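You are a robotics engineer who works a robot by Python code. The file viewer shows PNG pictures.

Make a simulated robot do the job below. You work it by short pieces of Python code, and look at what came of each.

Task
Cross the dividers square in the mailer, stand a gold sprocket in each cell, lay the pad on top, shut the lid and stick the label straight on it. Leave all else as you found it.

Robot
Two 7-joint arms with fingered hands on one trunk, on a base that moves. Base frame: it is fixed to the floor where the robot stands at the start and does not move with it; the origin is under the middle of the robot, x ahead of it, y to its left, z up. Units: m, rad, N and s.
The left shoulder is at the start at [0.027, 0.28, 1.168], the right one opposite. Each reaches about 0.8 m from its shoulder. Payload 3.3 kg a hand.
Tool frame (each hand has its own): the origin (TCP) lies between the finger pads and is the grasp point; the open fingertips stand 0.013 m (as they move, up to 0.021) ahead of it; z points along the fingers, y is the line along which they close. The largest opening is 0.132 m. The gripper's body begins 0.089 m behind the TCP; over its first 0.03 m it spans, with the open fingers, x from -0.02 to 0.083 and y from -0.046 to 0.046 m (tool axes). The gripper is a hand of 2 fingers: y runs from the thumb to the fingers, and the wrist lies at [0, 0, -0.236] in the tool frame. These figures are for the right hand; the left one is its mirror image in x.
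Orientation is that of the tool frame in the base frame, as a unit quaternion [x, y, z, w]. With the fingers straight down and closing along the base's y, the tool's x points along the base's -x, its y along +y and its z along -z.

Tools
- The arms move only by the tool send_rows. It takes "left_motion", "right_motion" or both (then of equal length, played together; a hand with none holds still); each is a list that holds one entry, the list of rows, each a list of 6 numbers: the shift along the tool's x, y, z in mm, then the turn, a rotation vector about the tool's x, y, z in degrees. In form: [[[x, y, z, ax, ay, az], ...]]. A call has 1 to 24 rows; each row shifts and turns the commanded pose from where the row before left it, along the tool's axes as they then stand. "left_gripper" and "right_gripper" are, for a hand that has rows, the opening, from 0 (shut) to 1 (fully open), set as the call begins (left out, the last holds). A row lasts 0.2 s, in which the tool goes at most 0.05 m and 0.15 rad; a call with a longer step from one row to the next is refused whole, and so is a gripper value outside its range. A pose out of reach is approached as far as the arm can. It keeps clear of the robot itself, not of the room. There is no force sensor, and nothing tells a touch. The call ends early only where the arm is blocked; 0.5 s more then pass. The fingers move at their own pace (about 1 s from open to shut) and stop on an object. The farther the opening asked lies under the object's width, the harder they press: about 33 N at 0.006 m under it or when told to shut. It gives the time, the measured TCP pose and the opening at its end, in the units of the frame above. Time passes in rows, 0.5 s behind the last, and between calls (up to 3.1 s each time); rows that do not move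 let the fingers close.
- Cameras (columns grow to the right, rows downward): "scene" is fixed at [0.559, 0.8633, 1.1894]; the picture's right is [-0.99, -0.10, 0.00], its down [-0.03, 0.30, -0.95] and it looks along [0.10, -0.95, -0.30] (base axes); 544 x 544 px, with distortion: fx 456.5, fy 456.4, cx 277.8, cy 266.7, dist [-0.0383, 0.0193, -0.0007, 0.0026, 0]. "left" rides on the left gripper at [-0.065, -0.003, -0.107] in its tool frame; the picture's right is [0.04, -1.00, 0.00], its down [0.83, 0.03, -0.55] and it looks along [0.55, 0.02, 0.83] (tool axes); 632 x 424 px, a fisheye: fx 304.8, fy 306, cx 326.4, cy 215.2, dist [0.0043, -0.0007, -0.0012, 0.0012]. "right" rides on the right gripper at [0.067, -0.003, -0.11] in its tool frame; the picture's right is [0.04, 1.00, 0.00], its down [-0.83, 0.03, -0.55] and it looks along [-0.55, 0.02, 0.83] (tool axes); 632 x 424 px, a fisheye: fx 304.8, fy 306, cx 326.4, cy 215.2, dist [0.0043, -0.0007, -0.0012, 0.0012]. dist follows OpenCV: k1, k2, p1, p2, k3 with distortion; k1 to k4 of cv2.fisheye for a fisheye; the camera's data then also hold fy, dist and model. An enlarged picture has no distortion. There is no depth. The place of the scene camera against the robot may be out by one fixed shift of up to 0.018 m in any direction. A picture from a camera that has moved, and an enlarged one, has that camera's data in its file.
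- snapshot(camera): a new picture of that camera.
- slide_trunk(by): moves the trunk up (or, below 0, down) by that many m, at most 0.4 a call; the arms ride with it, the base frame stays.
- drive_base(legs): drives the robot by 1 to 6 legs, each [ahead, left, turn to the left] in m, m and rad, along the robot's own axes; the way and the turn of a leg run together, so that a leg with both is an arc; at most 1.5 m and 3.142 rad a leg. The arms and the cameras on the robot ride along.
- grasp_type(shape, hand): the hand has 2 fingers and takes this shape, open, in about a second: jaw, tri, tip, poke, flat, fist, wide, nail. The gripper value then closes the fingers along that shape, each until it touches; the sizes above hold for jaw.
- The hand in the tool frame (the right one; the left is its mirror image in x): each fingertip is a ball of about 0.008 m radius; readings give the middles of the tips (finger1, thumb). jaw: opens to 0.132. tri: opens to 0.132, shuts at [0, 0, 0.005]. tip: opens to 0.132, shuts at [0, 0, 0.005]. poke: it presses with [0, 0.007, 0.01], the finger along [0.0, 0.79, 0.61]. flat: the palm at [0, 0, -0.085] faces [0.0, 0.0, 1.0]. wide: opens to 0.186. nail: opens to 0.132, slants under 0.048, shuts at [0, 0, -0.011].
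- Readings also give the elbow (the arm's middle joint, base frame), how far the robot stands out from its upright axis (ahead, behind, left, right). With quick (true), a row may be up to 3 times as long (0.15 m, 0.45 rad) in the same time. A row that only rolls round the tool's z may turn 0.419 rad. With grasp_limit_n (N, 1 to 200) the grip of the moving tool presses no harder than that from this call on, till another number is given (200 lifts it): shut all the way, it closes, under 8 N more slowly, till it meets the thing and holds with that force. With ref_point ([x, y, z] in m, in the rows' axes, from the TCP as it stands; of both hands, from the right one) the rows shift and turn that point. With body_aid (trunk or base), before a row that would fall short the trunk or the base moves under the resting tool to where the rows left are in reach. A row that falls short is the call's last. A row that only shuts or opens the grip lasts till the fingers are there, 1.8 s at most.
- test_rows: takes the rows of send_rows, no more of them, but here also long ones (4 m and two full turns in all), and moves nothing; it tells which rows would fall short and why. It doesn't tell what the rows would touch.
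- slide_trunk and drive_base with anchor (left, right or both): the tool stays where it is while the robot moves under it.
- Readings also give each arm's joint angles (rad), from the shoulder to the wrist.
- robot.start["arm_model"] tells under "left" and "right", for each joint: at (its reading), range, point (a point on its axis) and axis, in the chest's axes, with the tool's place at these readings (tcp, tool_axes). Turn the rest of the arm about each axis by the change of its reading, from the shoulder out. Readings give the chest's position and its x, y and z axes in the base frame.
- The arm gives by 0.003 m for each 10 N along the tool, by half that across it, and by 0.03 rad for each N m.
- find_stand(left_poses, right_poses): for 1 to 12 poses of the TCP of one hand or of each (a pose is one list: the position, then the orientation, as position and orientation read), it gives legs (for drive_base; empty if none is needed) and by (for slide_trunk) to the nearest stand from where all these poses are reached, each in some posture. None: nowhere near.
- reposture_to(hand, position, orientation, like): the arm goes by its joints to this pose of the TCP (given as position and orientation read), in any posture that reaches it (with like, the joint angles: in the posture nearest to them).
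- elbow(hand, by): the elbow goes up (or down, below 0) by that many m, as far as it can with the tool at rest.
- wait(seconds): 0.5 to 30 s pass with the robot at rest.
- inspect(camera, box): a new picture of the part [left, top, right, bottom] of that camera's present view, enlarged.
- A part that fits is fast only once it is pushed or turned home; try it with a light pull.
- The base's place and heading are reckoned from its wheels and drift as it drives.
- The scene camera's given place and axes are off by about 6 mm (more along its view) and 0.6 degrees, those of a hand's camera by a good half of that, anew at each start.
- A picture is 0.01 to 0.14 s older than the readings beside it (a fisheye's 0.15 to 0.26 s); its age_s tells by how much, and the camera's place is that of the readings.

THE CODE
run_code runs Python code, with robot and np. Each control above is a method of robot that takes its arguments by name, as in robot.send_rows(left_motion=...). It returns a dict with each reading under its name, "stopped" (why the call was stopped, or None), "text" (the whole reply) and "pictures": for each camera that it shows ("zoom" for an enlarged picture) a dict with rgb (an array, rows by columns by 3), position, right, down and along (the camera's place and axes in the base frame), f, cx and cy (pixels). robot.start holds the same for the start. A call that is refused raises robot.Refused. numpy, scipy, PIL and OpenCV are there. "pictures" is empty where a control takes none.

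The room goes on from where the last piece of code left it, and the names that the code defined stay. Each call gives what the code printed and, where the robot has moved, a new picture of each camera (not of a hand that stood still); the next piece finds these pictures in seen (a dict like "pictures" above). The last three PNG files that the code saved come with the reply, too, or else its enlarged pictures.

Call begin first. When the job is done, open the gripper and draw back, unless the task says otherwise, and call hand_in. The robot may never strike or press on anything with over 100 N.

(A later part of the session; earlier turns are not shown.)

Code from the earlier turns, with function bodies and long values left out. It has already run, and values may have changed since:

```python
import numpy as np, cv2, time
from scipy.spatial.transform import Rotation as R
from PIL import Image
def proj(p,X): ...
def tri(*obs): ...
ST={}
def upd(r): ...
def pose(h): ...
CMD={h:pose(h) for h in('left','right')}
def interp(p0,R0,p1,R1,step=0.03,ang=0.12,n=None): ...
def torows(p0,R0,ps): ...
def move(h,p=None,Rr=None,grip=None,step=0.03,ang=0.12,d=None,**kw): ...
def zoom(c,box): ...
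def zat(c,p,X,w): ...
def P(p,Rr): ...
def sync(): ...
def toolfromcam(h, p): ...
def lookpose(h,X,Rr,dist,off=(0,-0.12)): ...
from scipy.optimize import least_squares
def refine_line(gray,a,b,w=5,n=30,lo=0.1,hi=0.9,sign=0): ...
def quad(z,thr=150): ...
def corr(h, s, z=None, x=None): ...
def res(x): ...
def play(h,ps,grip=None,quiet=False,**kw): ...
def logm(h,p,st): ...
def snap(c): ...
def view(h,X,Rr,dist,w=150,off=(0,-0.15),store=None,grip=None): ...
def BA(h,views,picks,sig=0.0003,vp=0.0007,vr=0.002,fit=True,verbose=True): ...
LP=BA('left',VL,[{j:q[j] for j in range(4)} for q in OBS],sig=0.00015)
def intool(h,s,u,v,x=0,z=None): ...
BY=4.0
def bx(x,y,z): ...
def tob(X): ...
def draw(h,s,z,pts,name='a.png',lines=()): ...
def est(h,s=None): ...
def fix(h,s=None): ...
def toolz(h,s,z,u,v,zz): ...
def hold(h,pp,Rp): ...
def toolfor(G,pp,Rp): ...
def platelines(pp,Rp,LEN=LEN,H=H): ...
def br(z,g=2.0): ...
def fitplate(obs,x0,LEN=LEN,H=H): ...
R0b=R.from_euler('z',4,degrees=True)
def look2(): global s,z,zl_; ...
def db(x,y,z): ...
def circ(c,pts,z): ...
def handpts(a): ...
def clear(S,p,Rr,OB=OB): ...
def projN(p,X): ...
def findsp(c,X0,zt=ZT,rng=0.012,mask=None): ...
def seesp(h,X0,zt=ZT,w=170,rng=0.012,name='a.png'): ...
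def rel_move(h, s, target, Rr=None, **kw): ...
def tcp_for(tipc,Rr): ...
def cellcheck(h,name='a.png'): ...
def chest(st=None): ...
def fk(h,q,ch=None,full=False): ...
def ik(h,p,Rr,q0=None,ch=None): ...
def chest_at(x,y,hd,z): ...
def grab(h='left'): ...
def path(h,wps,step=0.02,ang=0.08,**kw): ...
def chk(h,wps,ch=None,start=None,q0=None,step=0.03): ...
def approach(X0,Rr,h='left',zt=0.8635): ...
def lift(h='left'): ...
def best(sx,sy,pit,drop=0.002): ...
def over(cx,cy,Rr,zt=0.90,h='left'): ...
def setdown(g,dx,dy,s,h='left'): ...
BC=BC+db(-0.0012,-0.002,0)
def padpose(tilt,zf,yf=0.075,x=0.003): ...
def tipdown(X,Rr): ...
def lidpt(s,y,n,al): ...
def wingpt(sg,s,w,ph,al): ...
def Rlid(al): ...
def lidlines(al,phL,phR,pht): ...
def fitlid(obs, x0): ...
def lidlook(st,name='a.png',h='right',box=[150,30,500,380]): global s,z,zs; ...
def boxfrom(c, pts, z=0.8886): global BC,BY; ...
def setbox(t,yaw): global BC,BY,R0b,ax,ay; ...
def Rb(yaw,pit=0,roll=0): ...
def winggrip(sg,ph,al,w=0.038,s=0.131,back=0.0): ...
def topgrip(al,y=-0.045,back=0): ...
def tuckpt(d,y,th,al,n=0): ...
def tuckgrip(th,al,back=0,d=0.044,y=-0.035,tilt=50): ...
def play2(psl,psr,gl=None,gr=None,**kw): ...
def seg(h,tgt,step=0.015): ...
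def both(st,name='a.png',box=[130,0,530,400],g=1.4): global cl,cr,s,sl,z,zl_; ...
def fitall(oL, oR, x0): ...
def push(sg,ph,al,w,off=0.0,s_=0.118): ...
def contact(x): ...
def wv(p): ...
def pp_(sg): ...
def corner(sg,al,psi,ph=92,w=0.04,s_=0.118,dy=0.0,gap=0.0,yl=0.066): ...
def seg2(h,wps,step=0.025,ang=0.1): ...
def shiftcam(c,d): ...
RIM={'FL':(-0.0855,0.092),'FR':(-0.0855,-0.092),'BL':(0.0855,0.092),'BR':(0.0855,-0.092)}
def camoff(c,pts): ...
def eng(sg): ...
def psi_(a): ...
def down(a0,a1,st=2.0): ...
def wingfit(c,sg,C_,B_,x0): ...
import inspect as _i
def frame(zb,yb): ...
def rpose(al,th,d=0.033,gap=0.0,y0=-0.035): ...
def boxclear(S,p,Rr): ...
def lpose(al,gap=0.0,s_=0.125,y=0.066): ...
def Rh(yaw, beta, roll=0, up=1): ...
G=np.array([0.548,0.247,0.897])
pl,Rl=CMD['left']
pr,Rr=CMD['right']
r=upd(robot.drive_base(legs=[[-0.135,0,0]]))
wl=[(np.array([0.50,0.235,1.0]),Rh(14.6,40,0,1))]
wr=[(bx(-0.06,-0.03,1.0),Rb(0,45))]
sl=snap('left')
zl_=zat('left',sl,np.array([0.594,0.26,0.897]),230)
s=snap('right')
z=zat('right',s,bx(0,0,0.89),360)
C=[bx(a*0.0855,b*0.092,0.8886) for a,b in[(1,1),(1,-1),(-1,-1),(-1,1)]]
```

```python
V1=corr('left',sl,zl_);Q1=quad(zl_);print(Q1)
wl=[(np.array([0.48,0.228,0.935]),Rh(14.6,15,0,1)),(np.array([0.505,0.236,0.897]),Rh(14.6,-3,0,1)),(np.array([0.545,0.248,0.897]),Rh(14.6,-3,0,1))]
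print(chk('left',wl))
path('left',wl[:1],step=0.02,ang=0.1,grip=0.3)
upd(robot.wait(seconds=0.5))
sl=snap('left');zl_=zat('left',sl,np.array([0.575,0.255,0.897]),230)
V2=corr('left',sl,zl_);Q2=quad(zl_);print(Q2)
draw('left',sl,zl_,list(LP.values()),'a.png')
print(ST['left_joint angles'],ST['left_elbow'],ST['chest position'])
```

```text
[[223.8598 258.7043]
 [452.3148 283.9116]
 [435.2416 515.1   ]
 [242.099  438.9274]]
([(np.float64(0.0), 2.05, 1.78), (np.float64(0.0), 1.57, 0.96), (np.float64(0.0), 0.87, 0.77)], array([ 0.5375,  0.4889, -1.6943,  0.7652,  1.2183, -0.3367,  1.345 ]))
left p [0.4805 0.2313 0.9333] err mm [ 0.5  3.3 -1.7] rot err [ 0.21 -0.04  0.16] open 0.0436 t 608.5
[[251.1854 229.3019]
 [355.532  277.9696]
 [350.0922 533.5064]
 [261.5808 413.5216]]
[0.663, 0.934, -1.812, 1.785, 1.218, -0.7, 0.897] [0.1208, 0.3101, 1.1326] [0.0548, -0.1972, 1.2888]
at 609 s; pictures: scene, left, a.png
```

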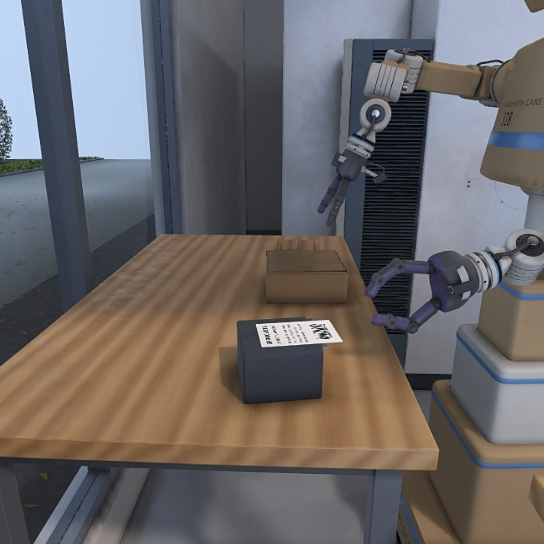

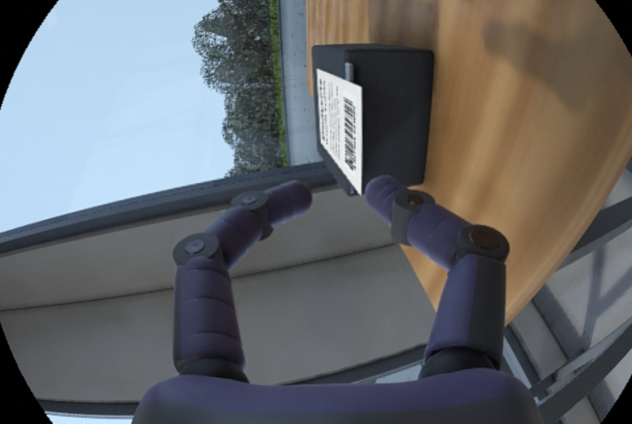

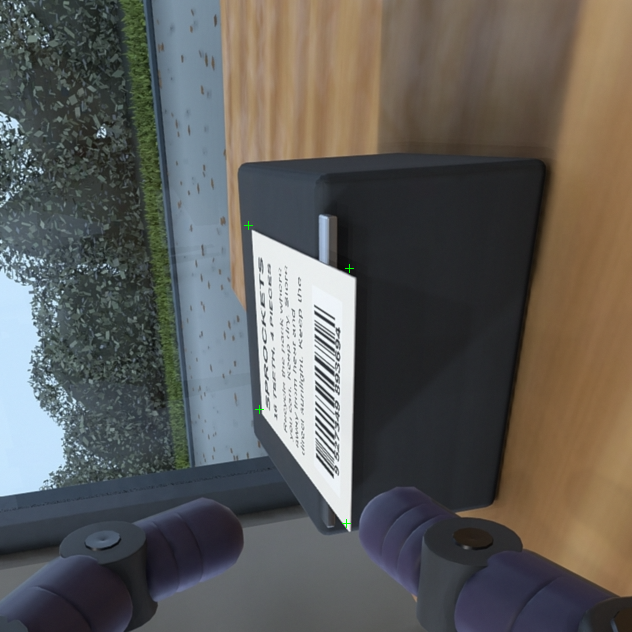

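```python
X=[tri((V1,*a),(V2,*b)) for a,b in zip(Q1,Q2)]
for x in X:print(x)
LW,LLn=0.075,0.1125
LM=np.array([[LLn/2,-LW/2,0],[-LLn/2,-LW/2,0],[-LLn/2,LW/2,0],[LLn/2,LW/2,0]])
def fitlab(obs,x0):
    o=least_squares(lambda x:np.concatenate([(proj(c,x[:3]+R.from_euler('ZYX',x[3:],degrees=True).apply(LM[i]))-uv)/c['f']*200 for c,i,uv in obs]),x0,x_scale=[.001]*3+[1]*3)
    print('res mm',np.round(o.fun,1));return o.x
x0=[0.594,0.26,0.897,14.6,0,0]
print(fitlab([(V1,i,Q1[i]) for i in range(4)],x0));print(fitlab([(V2,i,Q2[i]) for i in range(4)],x0))
xl=fitlab([(V,i,Q[i]) for V,Q in((V1,Q1),(V2,Q2)) for i in range(4)],x0);print(xl)
RLb=R.from_euler('ZYX',xl[3:],degrees=True)
for a,b in(((376,234),(319,215)),((394,234),(329,215)),((399,235),(336,216))):
    P_,e=tri((V1,*a),(V2,*b));print(RLb.inv().apply(P_-xl[:3]),e)
move('right',d=[-0.02,-0.03,0.08],step=0.03)
r=upd(robot.slide_trunk(by=-0.07,anchor='left'));print(r['stopped'],r['chest position'],pose('left')[0],pose('right')[0])
CMD['left']=pose('left');CMD['right']=pose('right')
```

```text
(array([0.6568, 0.238 , 0.8965]), array([0.0003, 0.0003]))
(array([0.5471, 0.2101, 0.8962]), array([0.0003, 0.0003]))
(array([0.5279, 0.2837, 0.8963]), array([0.0006, 0.0006]))
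(array([0.6379, 0.3112, 0.8967]), array([0.0004, 0.0004]))
res mm [-0. -0.  0.  0. -0. -0.  0.  0.]
[ 0.5912  0.2594  0.8979 14.2927 -0.0257 -0.0813]
res mm [-0.  -0.1  0.   0.  -0.  -0.1  0.   0.2]
[ 0.5888  0.259   0.8976 14.2799  0.0005  0.0033]
res mm [ 0.3  0.4  0.4  0.6  0.2  0.1  0.2  0.2 -0.2 -0.  -0.2 -0.  -0.3 -1.1 -0.2 -0.3]
[ 0.5915  0.2601  0.897  14.243  -0.2523  0.0649]
[-0.0242 -0.0493 -0.0012] [0.0002 0.0002]
[-0.0311 -0.0497 -0.0018] [0.0001 0.0001]
[-0.0315 -0.0493 -0.0037] [0. 0.]
right p [ 0.5373 -0.2044  1.0728] err mm [-0.6 -1.8  2.8] rot err [-0.18 -0.02 -0.05] open 0.1317 t 610.0
None [0.0567, -0.1972, 1.2198] [0.4801 0.232  0.9335] [ 0.5363 -0.2025  1.    ]
at 612 s; pictures: scene, right
```

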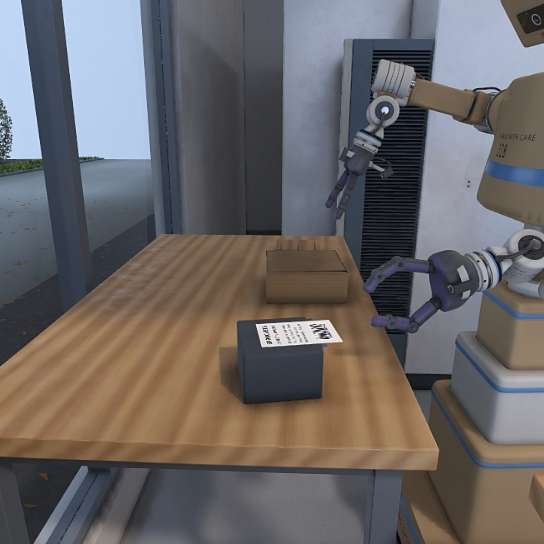

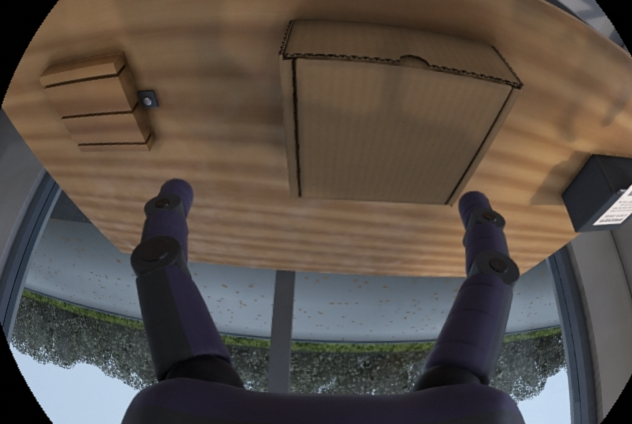

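```python
RG=Rh(14.25,-2,0,1)
def gpose(xl,inn):
    # ball centres 'inn' inside the label's near end
    Rq=R.from_euler('z',xl[3],degrees=True);P_=np.array(xl[:3])+Rq.apply([-LLn/2+inn,0,0])
    return P_-RG.apply([0,0.0015,0.0045])
path('left',[(gpose(xl,-0.035)+[0,0,0.01],RG),(gpose(xl,-0.016),RG)],step=0.012,ang=0.07,grip=0.022/0.132)
upd(robot.wait(seconds=0.5))
sl=snap('left');zl_=zoom('left',[226,60,426,260])
fix('left',sl)
Lp=[xl[:3]+RLb.apply(m) for m in LM]
draw('left',sl,zl_,Lp+[xl[:3]+RLb.apply([-LLn/2,0,0])],'a.png')
zs=zoom('scene',[270,280,420,400]);Image.fromarray(zs['rgb']).save('b.png')
print(ST['left_joint angles'],ST['left_fingertips'])
```

```text
left p [0.517  0.2412 0.8961] err mm [-0.2 -0.1  0.8] rot err [-0.3   0.23 -0.05] open 0.0227 t 613.5
fix left [ 0.1 -0.4  0.2] [-0.2   0.14 -0.02]
[0.518, 0.784, -1.574, 1.473, 1.293, -0.387, 0.902] [[-0.0003, 0.0177, 0.0046], [0.0002, -0.0185, 0.0047]]
at 614 s; pictures: scene, left, a.png, b.png
```

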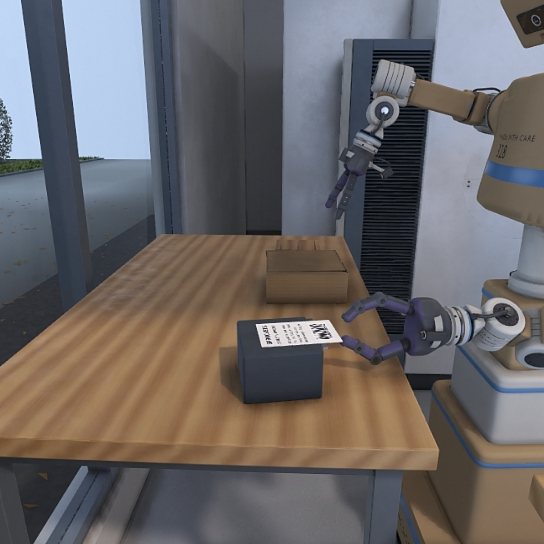

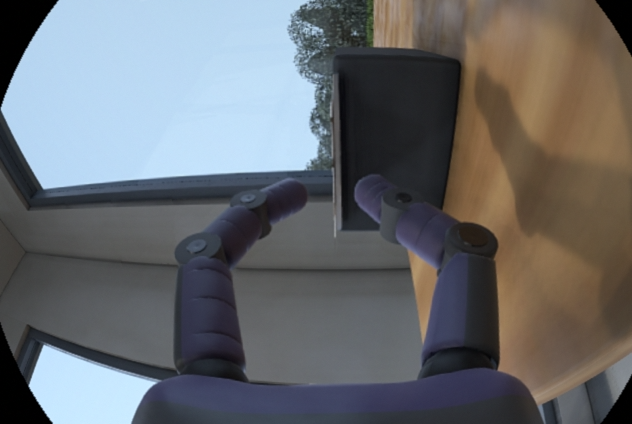

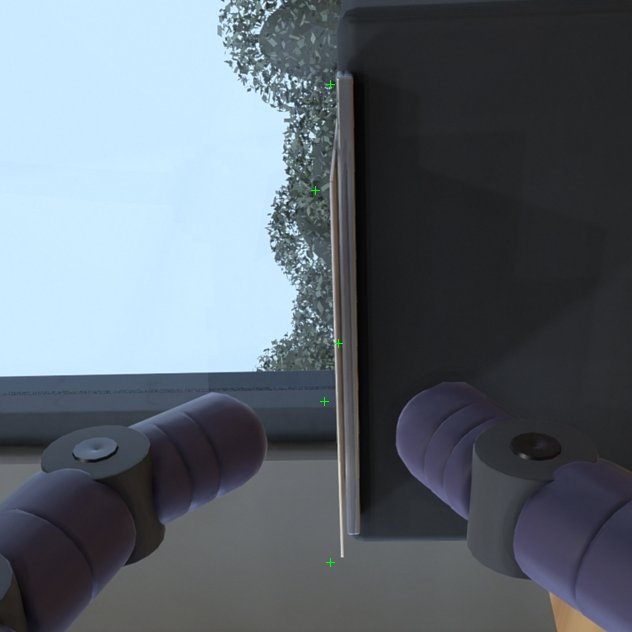

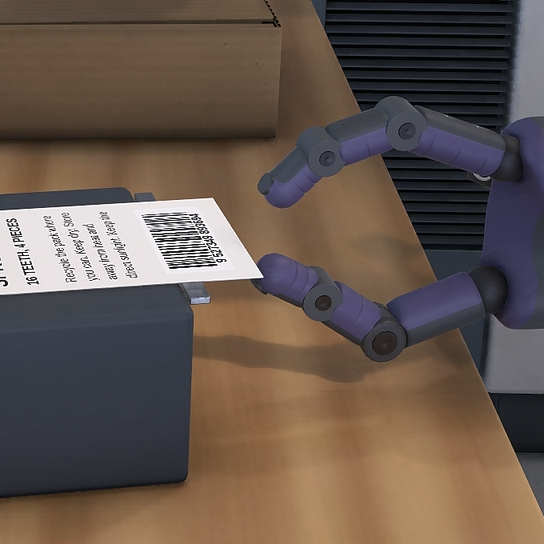

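```python
V3=corr('left',sl,zl_)
o=least_squares(lambda x:np.r_[np.concatenate([(proj(V3,x+RLb.apply(LM[i]))-uv)/V3['f']*200 for i,uv in((1,(332,187)),(2,(342,557)))]),(x-xl[:3])*100],xl[:3],x_scale=0.001)
print(o.x,o.fun)
xl2=np.r_[o.x,xl[3:]]
t,Rt=toolfromcam('left',sl);print(t,CMD['left'][0],gpose(xl2,0.0115))
p,_=CMD['left'];tg=p+(gpose(xl2,0.0115)-t)
path('left',[(np.r_[p[:2],tg[2]],RG),(tg,RG)],step=0.005)
upd(robot.wait(seconds=0.5))
sl=snap('left');zl_=zoom('left',[226,60,426,260]);Image.fromarray(br(zl_,1.4)).save('a.png')
zs=zoom('scene',[290,295,390,375]);Image.fromarray(zs['rgb']).save('b.png')
print(toolfromcam('left',sl)[0],pose('left')[0])
```

```text
[0.5933 0.2607 0.8944] [-0.1553 -0.018   0.1798  0.0322  0.1783  0.0558 -0.2544]
[0.5177 0.2407 0.895 ] [0.5173 0.2409 0.8955] [0.5456 0.2486 0.8928]
left p [0.5462 0.2469 0.8915] err mm [ 0.9 -1.9 -1.8] rot err [-0.01 -0.18 -0.08] open 0.0227 t 615.6
[0.5453 0.249  0.8903] [0.5459 0.2471 0.8915]
at 616 s; pictures: scene, left, a.png, b.png
```

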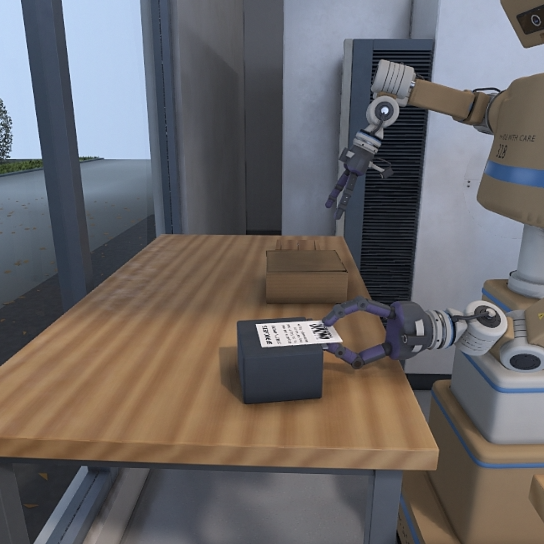

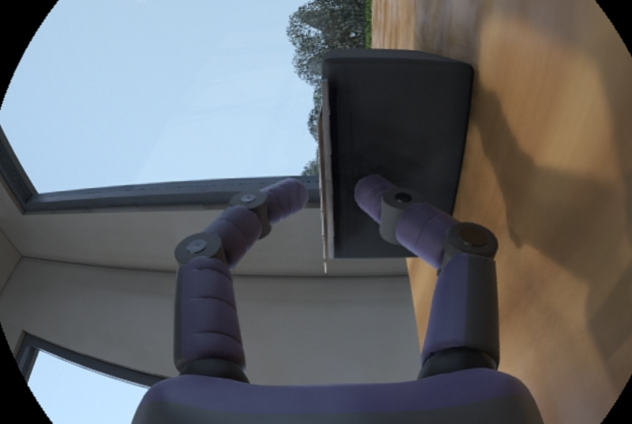

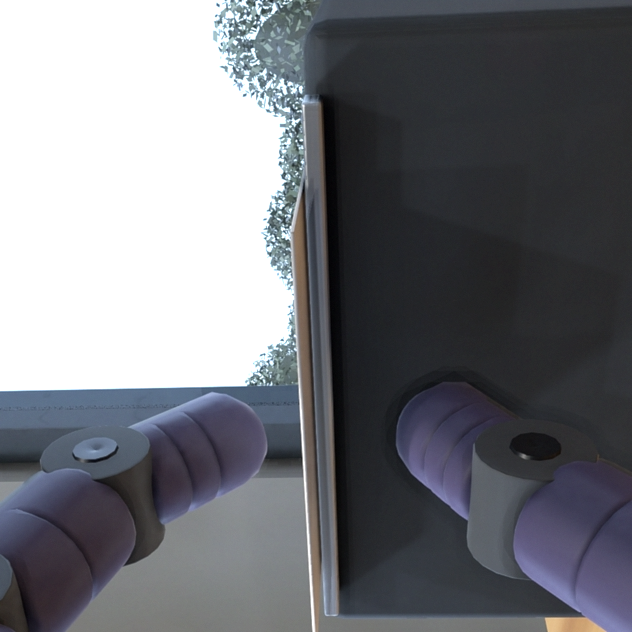

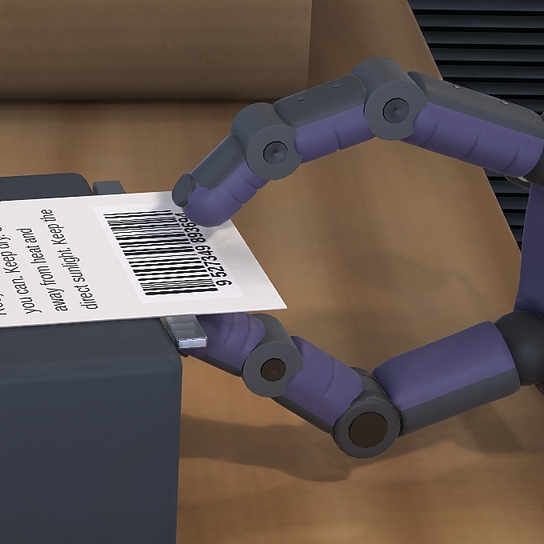

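```python
fix('left',sl)
p,_=CMD['left']
move('left',p+[0,0,0.003],RG,step=0.002)
upd(robot.wait(seconds=0.5))
sl=snap('left');za=zoom('left',[266,130,386,250])
p,Rr=CMD['left']
play('left',[(p,Rr)],grip=0.0,grasp_limit_n=7)
upd(robot.wait(seconds=1.0))
sl=snap('left');zl_=zoom('left',[226,60,426,260]);Image.fromarray(np.hstack([br(za,1.4),br(zl_,1.4)])).save('a.png')
zs=zoom('scene',[245,280,385,400]);Image.fromarray(zs['rgb']).save('b.png')
print(ST['left_opening'],ST['left_fingertips'])
```

```text
fix left [ 0.4 -0.8 -2.3] [ 0.16 -0.09 -0.06]
left p [0.5449 0.2486 0.8973] err mm [-0.7  0.6  3.4] rot err [ 0.17 -0.11 -0.12] open 0.0227 t 616.9
left p [0.5449 0.2486 0.8972] err mm [-0.7  0.6  3.3] rot err [ 0.1  -0.29 -0.07] open 0.0002 t 618.9
0.0002 [[-0.0004, 0.0055, 0.005], [-0.0002, -0.0072, 0.0037]]
at 620 s; pictures: scene, left, a.png, b.png
```

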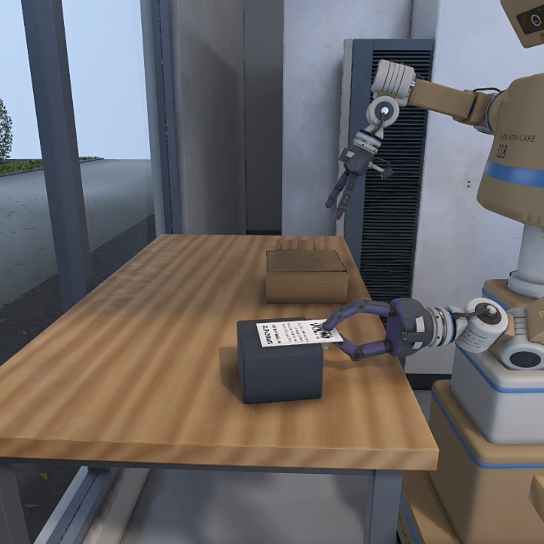

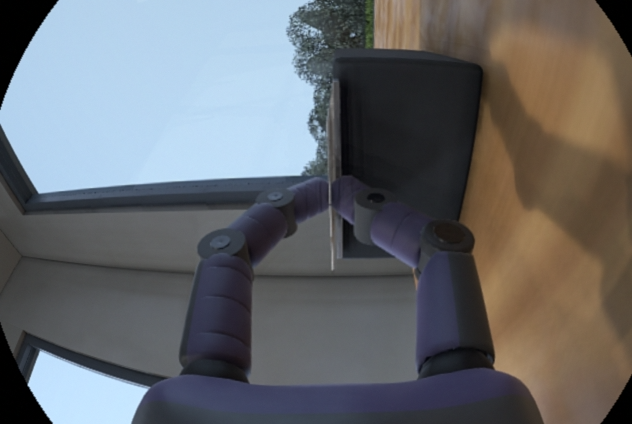

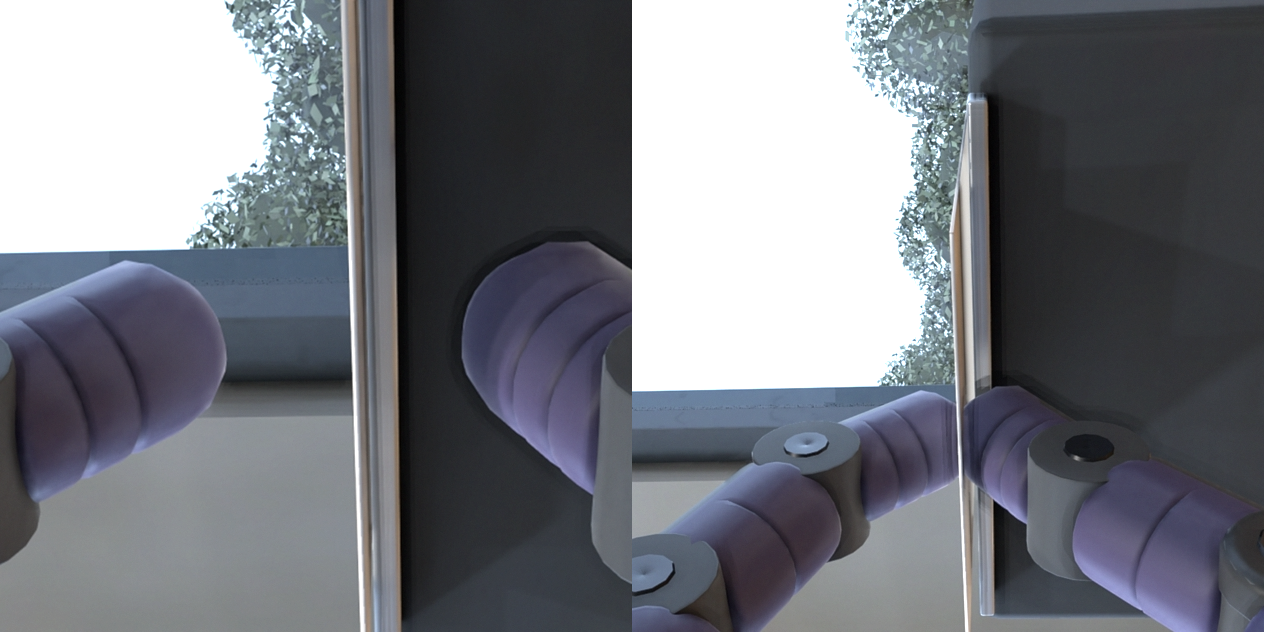

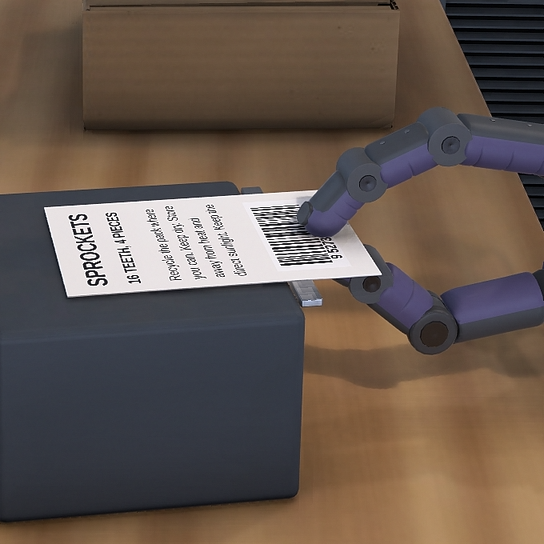

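```python
fix('left',sl)
p,Rr=CMD['left'];u=R.from_euler('z',14.25,degrees=True).apply([1,0,0])
path('left',[(p+[0,0,0.012]-0.003*u,Rr)],step=0.002)
upd(robot.wait(seconds=0.5))
sl=snap('left');zl_=zoom('left',[206,50,446,290]);Image.fromarray(br(zl_,1.3)).save('a.png')
zs=zoom('scene',[245,270,385,400]);Image.fromarray(zs['rgb']).save('b.png')
print(ST['left_opening'],ST['left_fingertips'])
```

```text
fix left [-0.5  0.9  3. ] [ 0.1  -0.17 -0.07]
left p [0.5423 0.2463 0.9066] err mm [ 0.1 -1.9 -2.3] rot err [ 0.07  0.06 -0.05] open 0.0002 t 622.1
0.0002 [[-0.0004, 0.0055, 0.005], [-0.0002, -0.0072, 0.0037]]
at 623 s; pictures: scene, left, a.png, b.png
```

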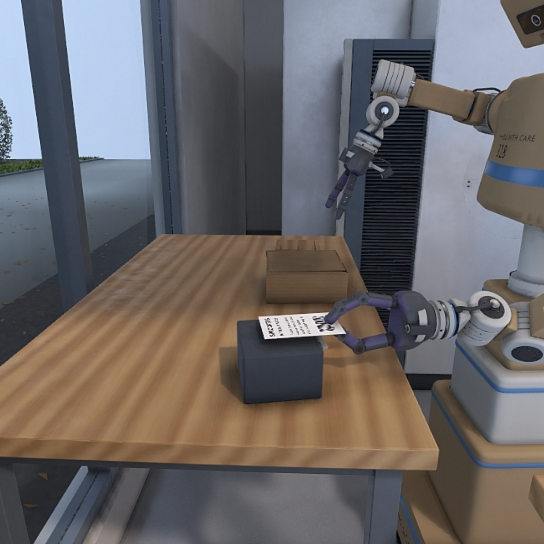

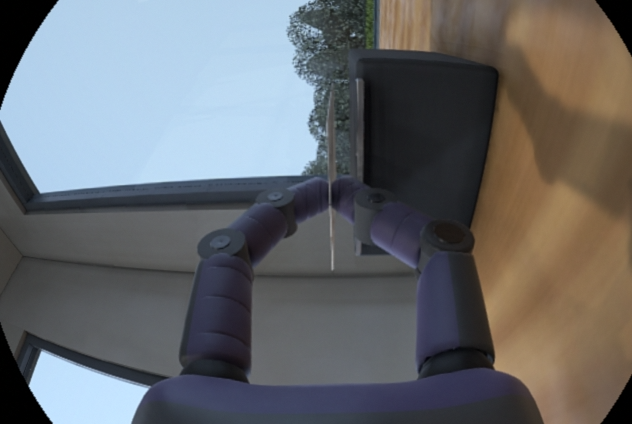

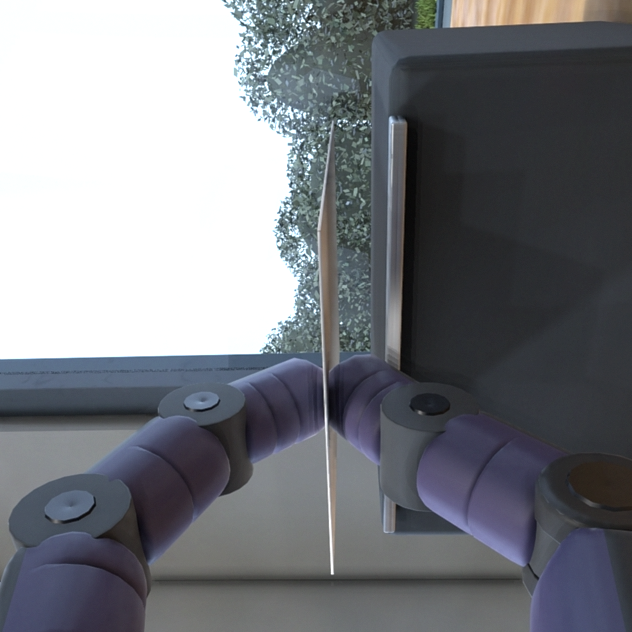

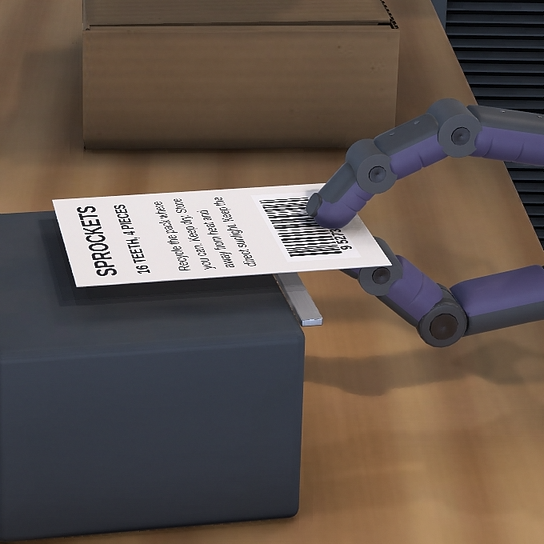

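```python
p,Rr=CMD['left']
path('left',[(p+[0,0,0.06]-0.02*u,Rr)],step=0.008)
WL=[(np.array([0.53,0.05,0.97]),Rh(8,5,0,1)),(bx(-0.045,0,0.97),Rh(BY,15,0,1)),(bx(-0.045,0,0.927),Rh(BY,16,0,1))]
print(chk('left',WL))
ps=[];p,Rr=CMD['left']
for q,Rq in WL:
    ps+=interp(p,Rr,q,Rq,0.04,0.12);p,Rr=ps[-1]
r=robot.test_rows(left_motion=[torows(*CMD['left'],ps)]);print(r['text'][:900])
for Rq in (Rb(90,28,-22),Rb(90,35,-25),Rb(60,35,-10),Rb(45,35,0)):
    print(np.round(tob(BC+Rq.apply([0,0,1])),2),chk('right',[(bx(0.0,-0.06,1.0),Rq),(bx(0.052,0,0.905),Rq)]))
```

```text
left p [0.5232 0.2433 0.9697] err mm [0.4 0.1 0.8] rot err [ 0.07  0.06 -0.05] open 0.0002 t 624.6
([(np.float64(0.0), 1.91, 1.9), (np.float64(0.0), 1.86, 1.38), (np.float64(0.0), 1.33, 1.28)], array([ 0.5308, -0.2219, -1.3456,  1.276 ,  1.2978, -0.7244,  0.0848]))
left hand would fall short: row 9, 10 (row 9: the arm would meet the robot's body; short by 0.01 m and 0.0 rad; another posture of the arm reaches the last pose; with body_aid the robot looks for a place from which the rows are in reach)
left fingertips at the last pose, as now bent (base frame): [[0.564, -0.143, 0.931], [0.561, -0.144, 0.918]]
[ 0.37  0.44 -0.82] ([(np.float64(0.0), 1.56, 1.34), (np.float64(0.0), 1.25, 0.61)], array([ 1.5599, -0.1122, -2.0561,  0.6085, -0.6005,  0.345 , -0.4528]))
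[ 0.42  0.52 -0.74] ([(np.float64(0.0), 1.64, 1.46), (np.float64(0.0), 1.37, 0.83)], array([ 1.5208,  0.045 , -1.9489,  0.8296, -0.4883,  0.1892, -0.4511]))
[ 0.43  0.4  -0.81] ([(np.float64(0.0), 1.53, 1.4), (np.float64(0.0), 1.31, 0.73)], array([ 1.5464, -0.0619, -1.9318,  0.7292, -0.6561,  0.1427, -0.0401]))
[ 0.41  0.41 -0.82] ([(np.float64(0.0), 1.5, 1.35), (np.float64(0.0), 1.26, 0.63)], array([ 1.5388, -0.1   , -1.9237,  0.6309, -0.6913,  0.2123,  0.1299]))
at 625 s; pictures: scene, left
```

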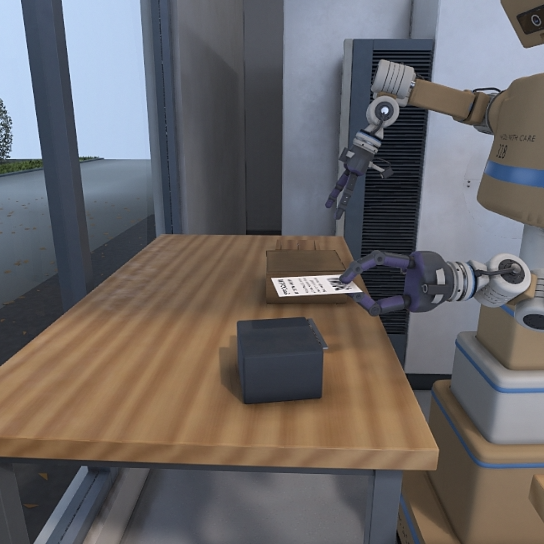

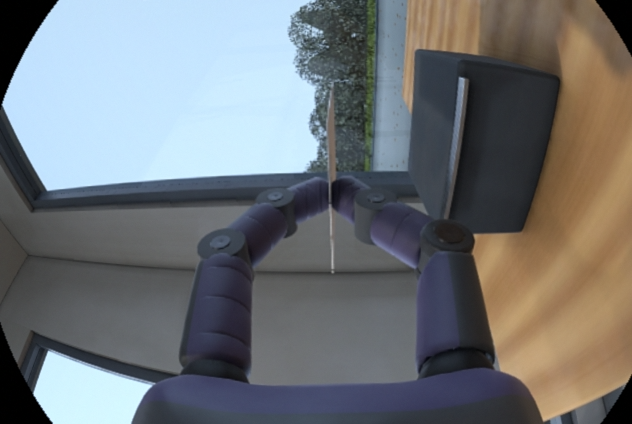

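```python
B0=np.array(ST['robot x, y, heading']);print(B0,ST['left_elbow'],ST['left_joint angles'])
def emu(w,B1):
    p,Rr=w;Rz=R.from_euler('z',B0[2]-B1[2]);q=Rz.apply(np.array(p)-[B1[0],B1[1],0])+[B0[0],B0[1],0];return q,Rz*Rr
def trows(h,W):
    ps=[];p,Rr=CMD[h]
    for q,Rq in W:
        ps+=interp(p,Rr,np.array(q),Rq,0.06,0.2);p,Rr=ps[-1]
    r=robot.test_rows(**{h+'_motion':[torows(*CMD[h],ps)]});return len(ps),r['text'].split('\n')[0][:150]
WL2=WL+[(bx(-0.085,0,0.93),Rh(BY,16,0,1))]
for B1 in([0.05,-0.25,0.124],[0.05,-0.29,0.124],[0.08,-0.29,0.124],[0.08,-0.33,0.124],[0.06,-0.33,0.25],[0.09,-0.36,0.25],[0.09,-0.42,0.35]):
    print(B1,trows('left',[emu(w,B1) for w in WL2]))
    for Rq in(Rb(90,35,-25),Rb(90,42,-32)):
        o,q=chk('right',[emu((bx(0.0,-0.06,1.0),Rq),B1),emu((bx(0.052,0,0.905),Rq),B1)]);print('   ',o[-1])
```

```text
[ 0.05   -0.1969  0.124 ] [0.1179, 0.3112, 1.0571] [0.588, 0.941, -1.504, 1.799, 1.234, -0.496, 0.745]
[0.05, -0.25, 0.124] (9, 'every row is in reach')
    (np.float64(0.0), 1.23, 0.47)
    (np.float64(0.0), 1.41, 0.83)
[0.05, -0.29, 0.124] (8, 'every row is in reach')
    (np.float64(8.9), 1.08, 0.29)
    (np.float64(0.0), 1.29, 0.53)
[0.08, -0.29, 0.124] (8, 'every row is in reach')
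    (np.float64(0.0), 1.27, 0.54)
    (np.float64(0.0), 1.45, 0.87)
[0.08, -0.33, 0.124] (8, 'every row is in reach')
    (np.float64(14.7), 1.1, 0.46)
    (np.float64(0.0), 1.31, 0.54)
[0.06, -0.33, 0.25] (9, 'every row is in reach')
    (np.float64(0.0), 1.23, 0.39)
    (np.float64(0.0), 1.42, 0.79)
[0.09, -0.36, 0.25] (8, 'every row is in reach')
    (np.float64(0.0), 1.26, 0.45)
    (np.float64(0.0), 1.44, 0.82)
[0.09, -0.42, 0.35] (8, 'every row is in reach')
    (np.float64(10.8), 1.13, 0.41)
    (np.float64(0.0), 1.33, 0.56)
at 625 s; pictures: scene
```

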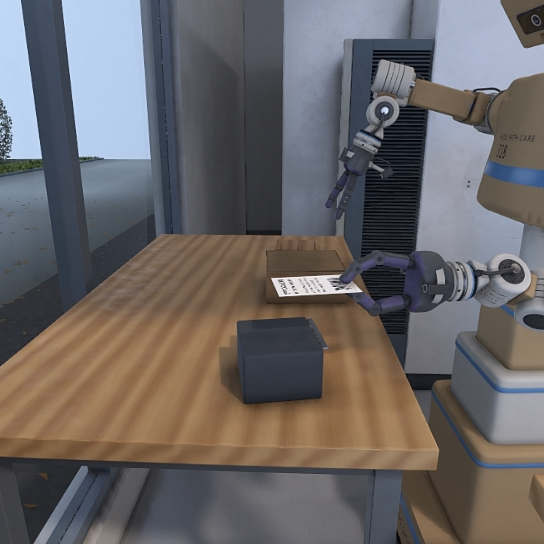

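```python
for B1 in([0.08,-0.27,0.124],[0.10,-0.29,0.124],[0.11,-0.29,0.124],[0.10,-0.27,0.124],[0.12,-0.32,0.124]):
    print(B1,trows('left',[emu(w,B1) for w in WL2]))
    for Rq in(Rb(90,35,-25),Rb(90,42,-32)):
        o,q=chk('right',[emu((bx(0.0,-0.06,1.0),Rq),B1),emu((bx(0.052,0,0.905),Rq),B1)]);print('   ',o[-1])
print(ST['right_elbow'],ST['stands out'])
```

```text
[0.08, -0.27, 0.124] (9, 'every row is in reach')
    (np.float64(0.0), 1.34, 0.72)
    (np.float64(0.0), 1.51, 0.98)
[0.1, -0.29, 0.124] (8, 'every row is in reach')
    (np.float64(0.0), 1.38, 0.78)
    (np.float64(0.0), 1.55, 1.02)
[0.11, -0.29, 0.124] (8, 'every row is in reach')
    (np.float64(0.0), 1.43, 0.87)
    (np.float64(0.0), 1.59, 1.09)
[0.1, -0.27, 0.124] (9, 'every row is in reach')
    (np.float64(0.0), 1.45, 0.91)
    (np.float64(0.0), 1.61, 1.11)
[0.12, -0.32, 0.124] (8, 'every row is in reach')
    (np.float64(0.0), 1.37, 0.74)
    (np.float64(0.0), 1.54, 0.99)
[0.3868, -0.419, 1.2857] [0.541, 0.288, 0.566, 0.332]
at 625 s; pictures: scene
```

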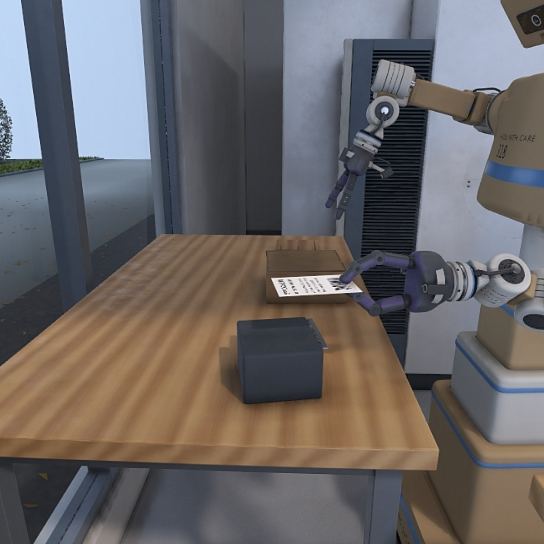

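```python
move('left',d=[0,0,0.015],step=0.008)
r=upd(robot.drive_base(legs=[[0.029,-0.092,0]]));print(r['stopped'],r['robot x, y, heading'],r['chest position'])
CMD['left']=pose('left');CMD['right']=pose('right')
VR=(bx(0.0,-0.05,1.03),Rb(90,0,-25))
print(chk('right',[VR]),trows('right',[VR]))
path('right',[VR],step=0.03,ang=0.12)
upd(robot.wait(seconds=0.5));s=snap('right');z=zat('right',s,bx(0,0,0.89),330)
C=[bx(a*0.0855,b*0.092,0.8886) for a,b in[(1,1),(1,-1),(-1,-1),(-1,1)]]
z['rgb']=br(z,1.3);draw('right',s,z,C,'a.png')
```

```text
left p [0.5227 0.2417 0.9839] err mm [-0.1 -1.5 -0. ] rot err [-0.05 -0.06 -0.07] open 0.0002 t 625.5
None [0.0877, -0.2893, 0.124] [0.0967, -0.2854, 1.2191]
([(np.float64(12.3), 1.37, 0.74)], array([ 1.8961, -0.3814, -1.7852,  0.7435, -1.3183,  0.0332, -0.4285])) (8, "right hand would fall short: row 6, 7, 8 (row 6: the arm would meet the robot's body; short by 0.014 m and 0.209 rad; no clear posture reaches the las")
NOTE {'right hand out of reach, approached as far as the arm can': "row 9 (row 9: the arm would meet the robot's body; short by 0.003 m and 0.052 rad)"}
right p [ 0.5997 -0.2264  1.0178] err mm [-10.3 -40.2 -12.2] rot err [-0.15  0.12 34.75] open 0.1317 t 629.7
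at 630 s; pictures: scene, right, left, a.png
```

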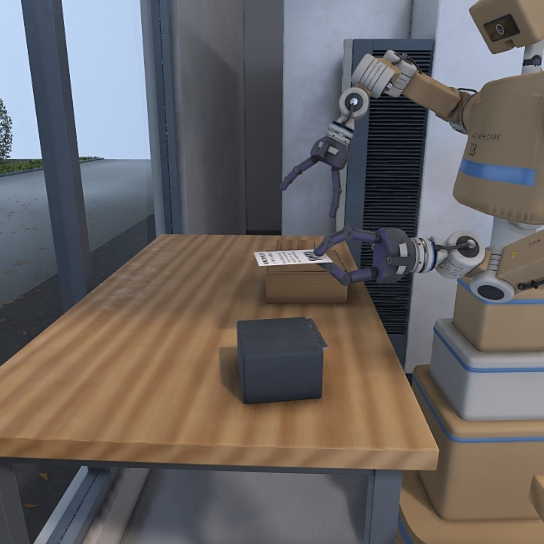

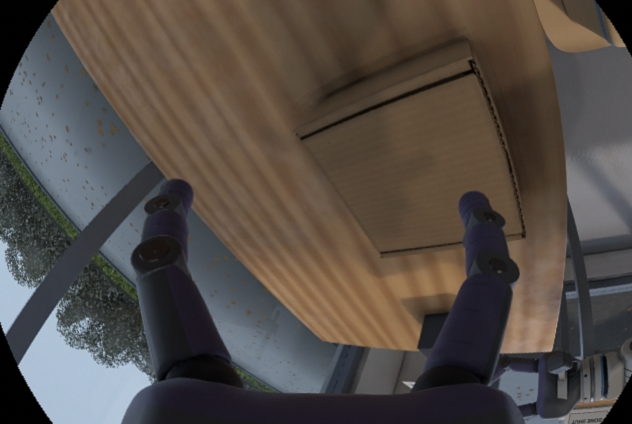

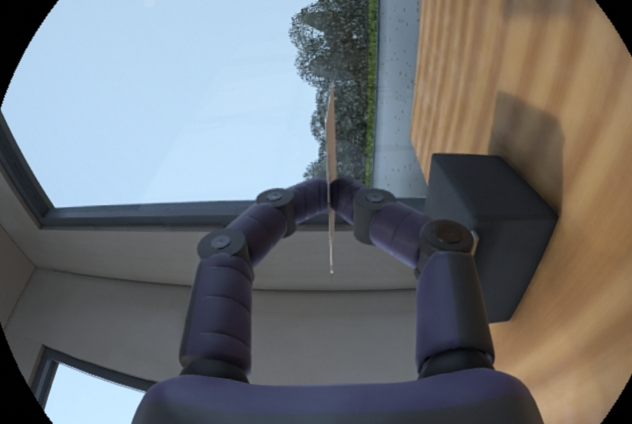

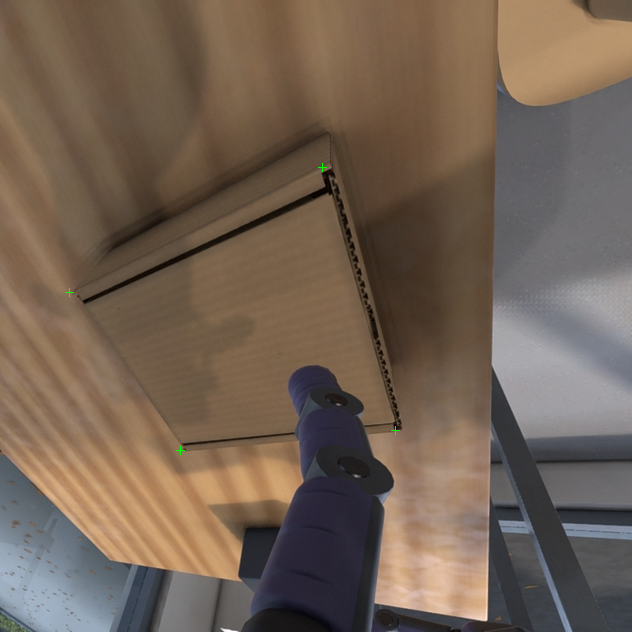

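```python
for VR in[(bx(0.0,-0.06,1.01),Rb(90,15,-20)),(bx(0.0,-0.06,1.01),Rb(90,22,-22)),(bx(0.0,-0.06,1.0),Rb(90,30,-25))]:
    t_=trows('right',[VR]);print(chk('right',[VR]),t_)
    if 'every row' in t_[1]:
        path('right',[VR],step=0.02,ang=0.1);break
RP=Rb(90,35,-25);print(trows('right',[(bx(0.04,-0.03,0.96),RP),(bx(0.052,0,0.905),RP)]))
upd(robot.wait(seconds=0.5));s=snap('right');z=zat('right',s,bx(0,0,0.89),300)
z['rgb']=br(z,1.3);draw('right',s,z,C,'a.png')
```

```text
([(np.float64(0.0), 1.08, 1.04)], array([ 1.9557, -0.1731, -2.0253,  1.0441, -0.9267,  0.2957, -0.1543])) (3, 'every row is in reach')
right p [ 0.6076 -0.1961  1.0109] err mm [-3.6  0.   0.9] rot err [-0.06  0.12 -0.12] open 0.1317 t 631.9
(4, 'every row is in reach')
at 632 s; pictures: scene, right, a.png
```

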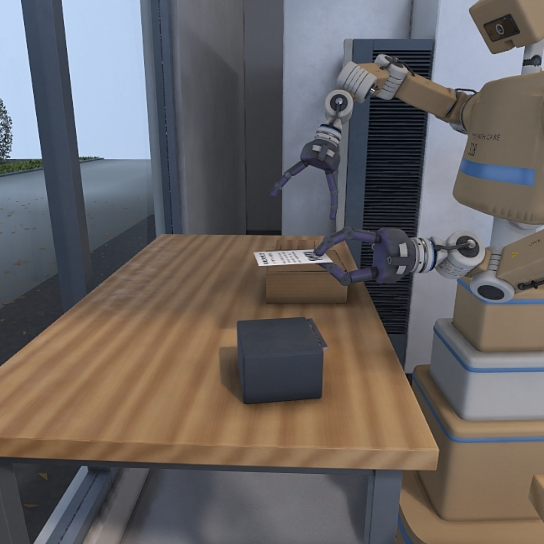

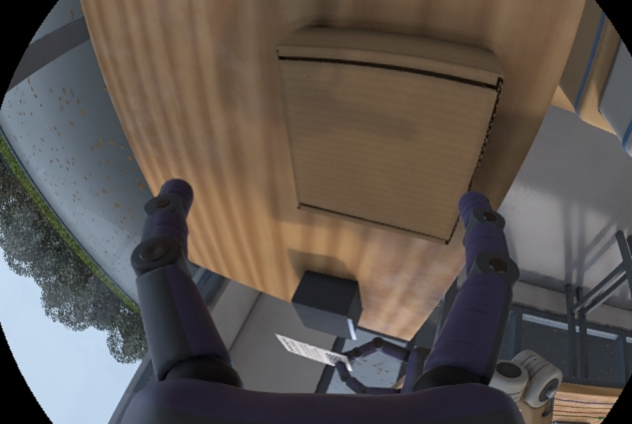

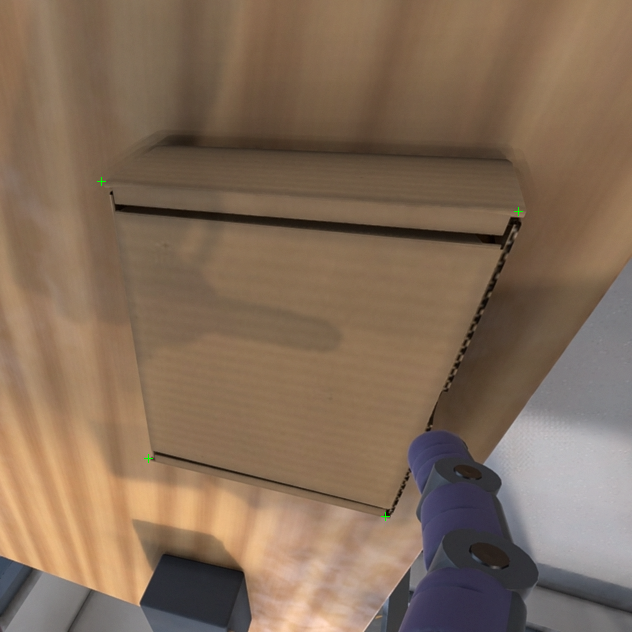

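```python
def rect(c,zz,half=0.11,N=660,grid=True):
    g=np.linspace(half,-half,N);Xb,Yb=np.meshgrid(g,g,indexing='ij')
    W=BC+R0b.apply(np.c_[Xb.ravel(),Yb.ravel(),np.full(N*N,zz)])-np.array(c['position'])
    M=np.linalg.inv(np.array([c['right'],c['down'],c['along']]).T);Cc=W@M.T
    U=(c['cx']+c['f']*Cc[:,0]/Cc[:,2]).reshape(N,N).astype(np.float32);V=(c['cy']+c['f']*Cc[:,1]/Cc[:,2]).reshape(N,N).astype(np.float32)
    im=cv2.remap(np.ascontiguousarray(c['rgb']),U,V,cv2.INTER_CUBIC)
    if grid:
        for a,b in[(1,1),(1,-1),(-1,-1),(-1,1)]:
            cv2.drawMarker(im,(int(round((half-b*0.092)/2/half*(N-1))),int(round((half-a*0.0855)/2/half*(N-1)))),(0,255,0),cv2.MARKER_CROSS,11,1)
    return im
cr=corr('right',s,z);imA=rect(cr,0.8886)
move('right',d=db(0.02,0,0.005),step=0.01)
WL=[(np.array([0.54,0.02,0.985]),Rh(8,6,0,1)),(bx(-0.045,0,0.96),Rh(BY,14,0,1))]
t_=trows('left',WL);print(t_)
if 'every row' in t_[1]: path('left',WL,step=0.012,ang=0.05)
upd(robot.wait(seconds=0.5));s=snap('right');z=zat('right',s,bx(0,0,0.905),320)
sl=snap('left')
Image.fromarray(np.hstack([imA[14:646,14:646],draw('right',s,z,C,None)])).save('a.png')
print(ST['left_joint angles'],ST['left_fingertips'])
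```

```text
right p [ 0.6266 -0.1938  1.0166] err mm [-4.5 -0.2  1.6] rot err [-0.14  0.03 -0.09] open 0.1317 t 633.4
(6, 'every row is in reach')
left p [ 0.5571 -0.1401  0.9581] err mm [-2.   2.1 -1.9] rot err [-0.3   0.05 -0.18] open 0.0002 t 640.2
[0.213, -0.047, -1.04, 1.868, 1.208, -0.555, -0.356] [[0.0007, 0.0063, 0.004], [0.0009, -0.006, 0.0043]]
at 641 s; pictures: scene, right, left, a.png
```

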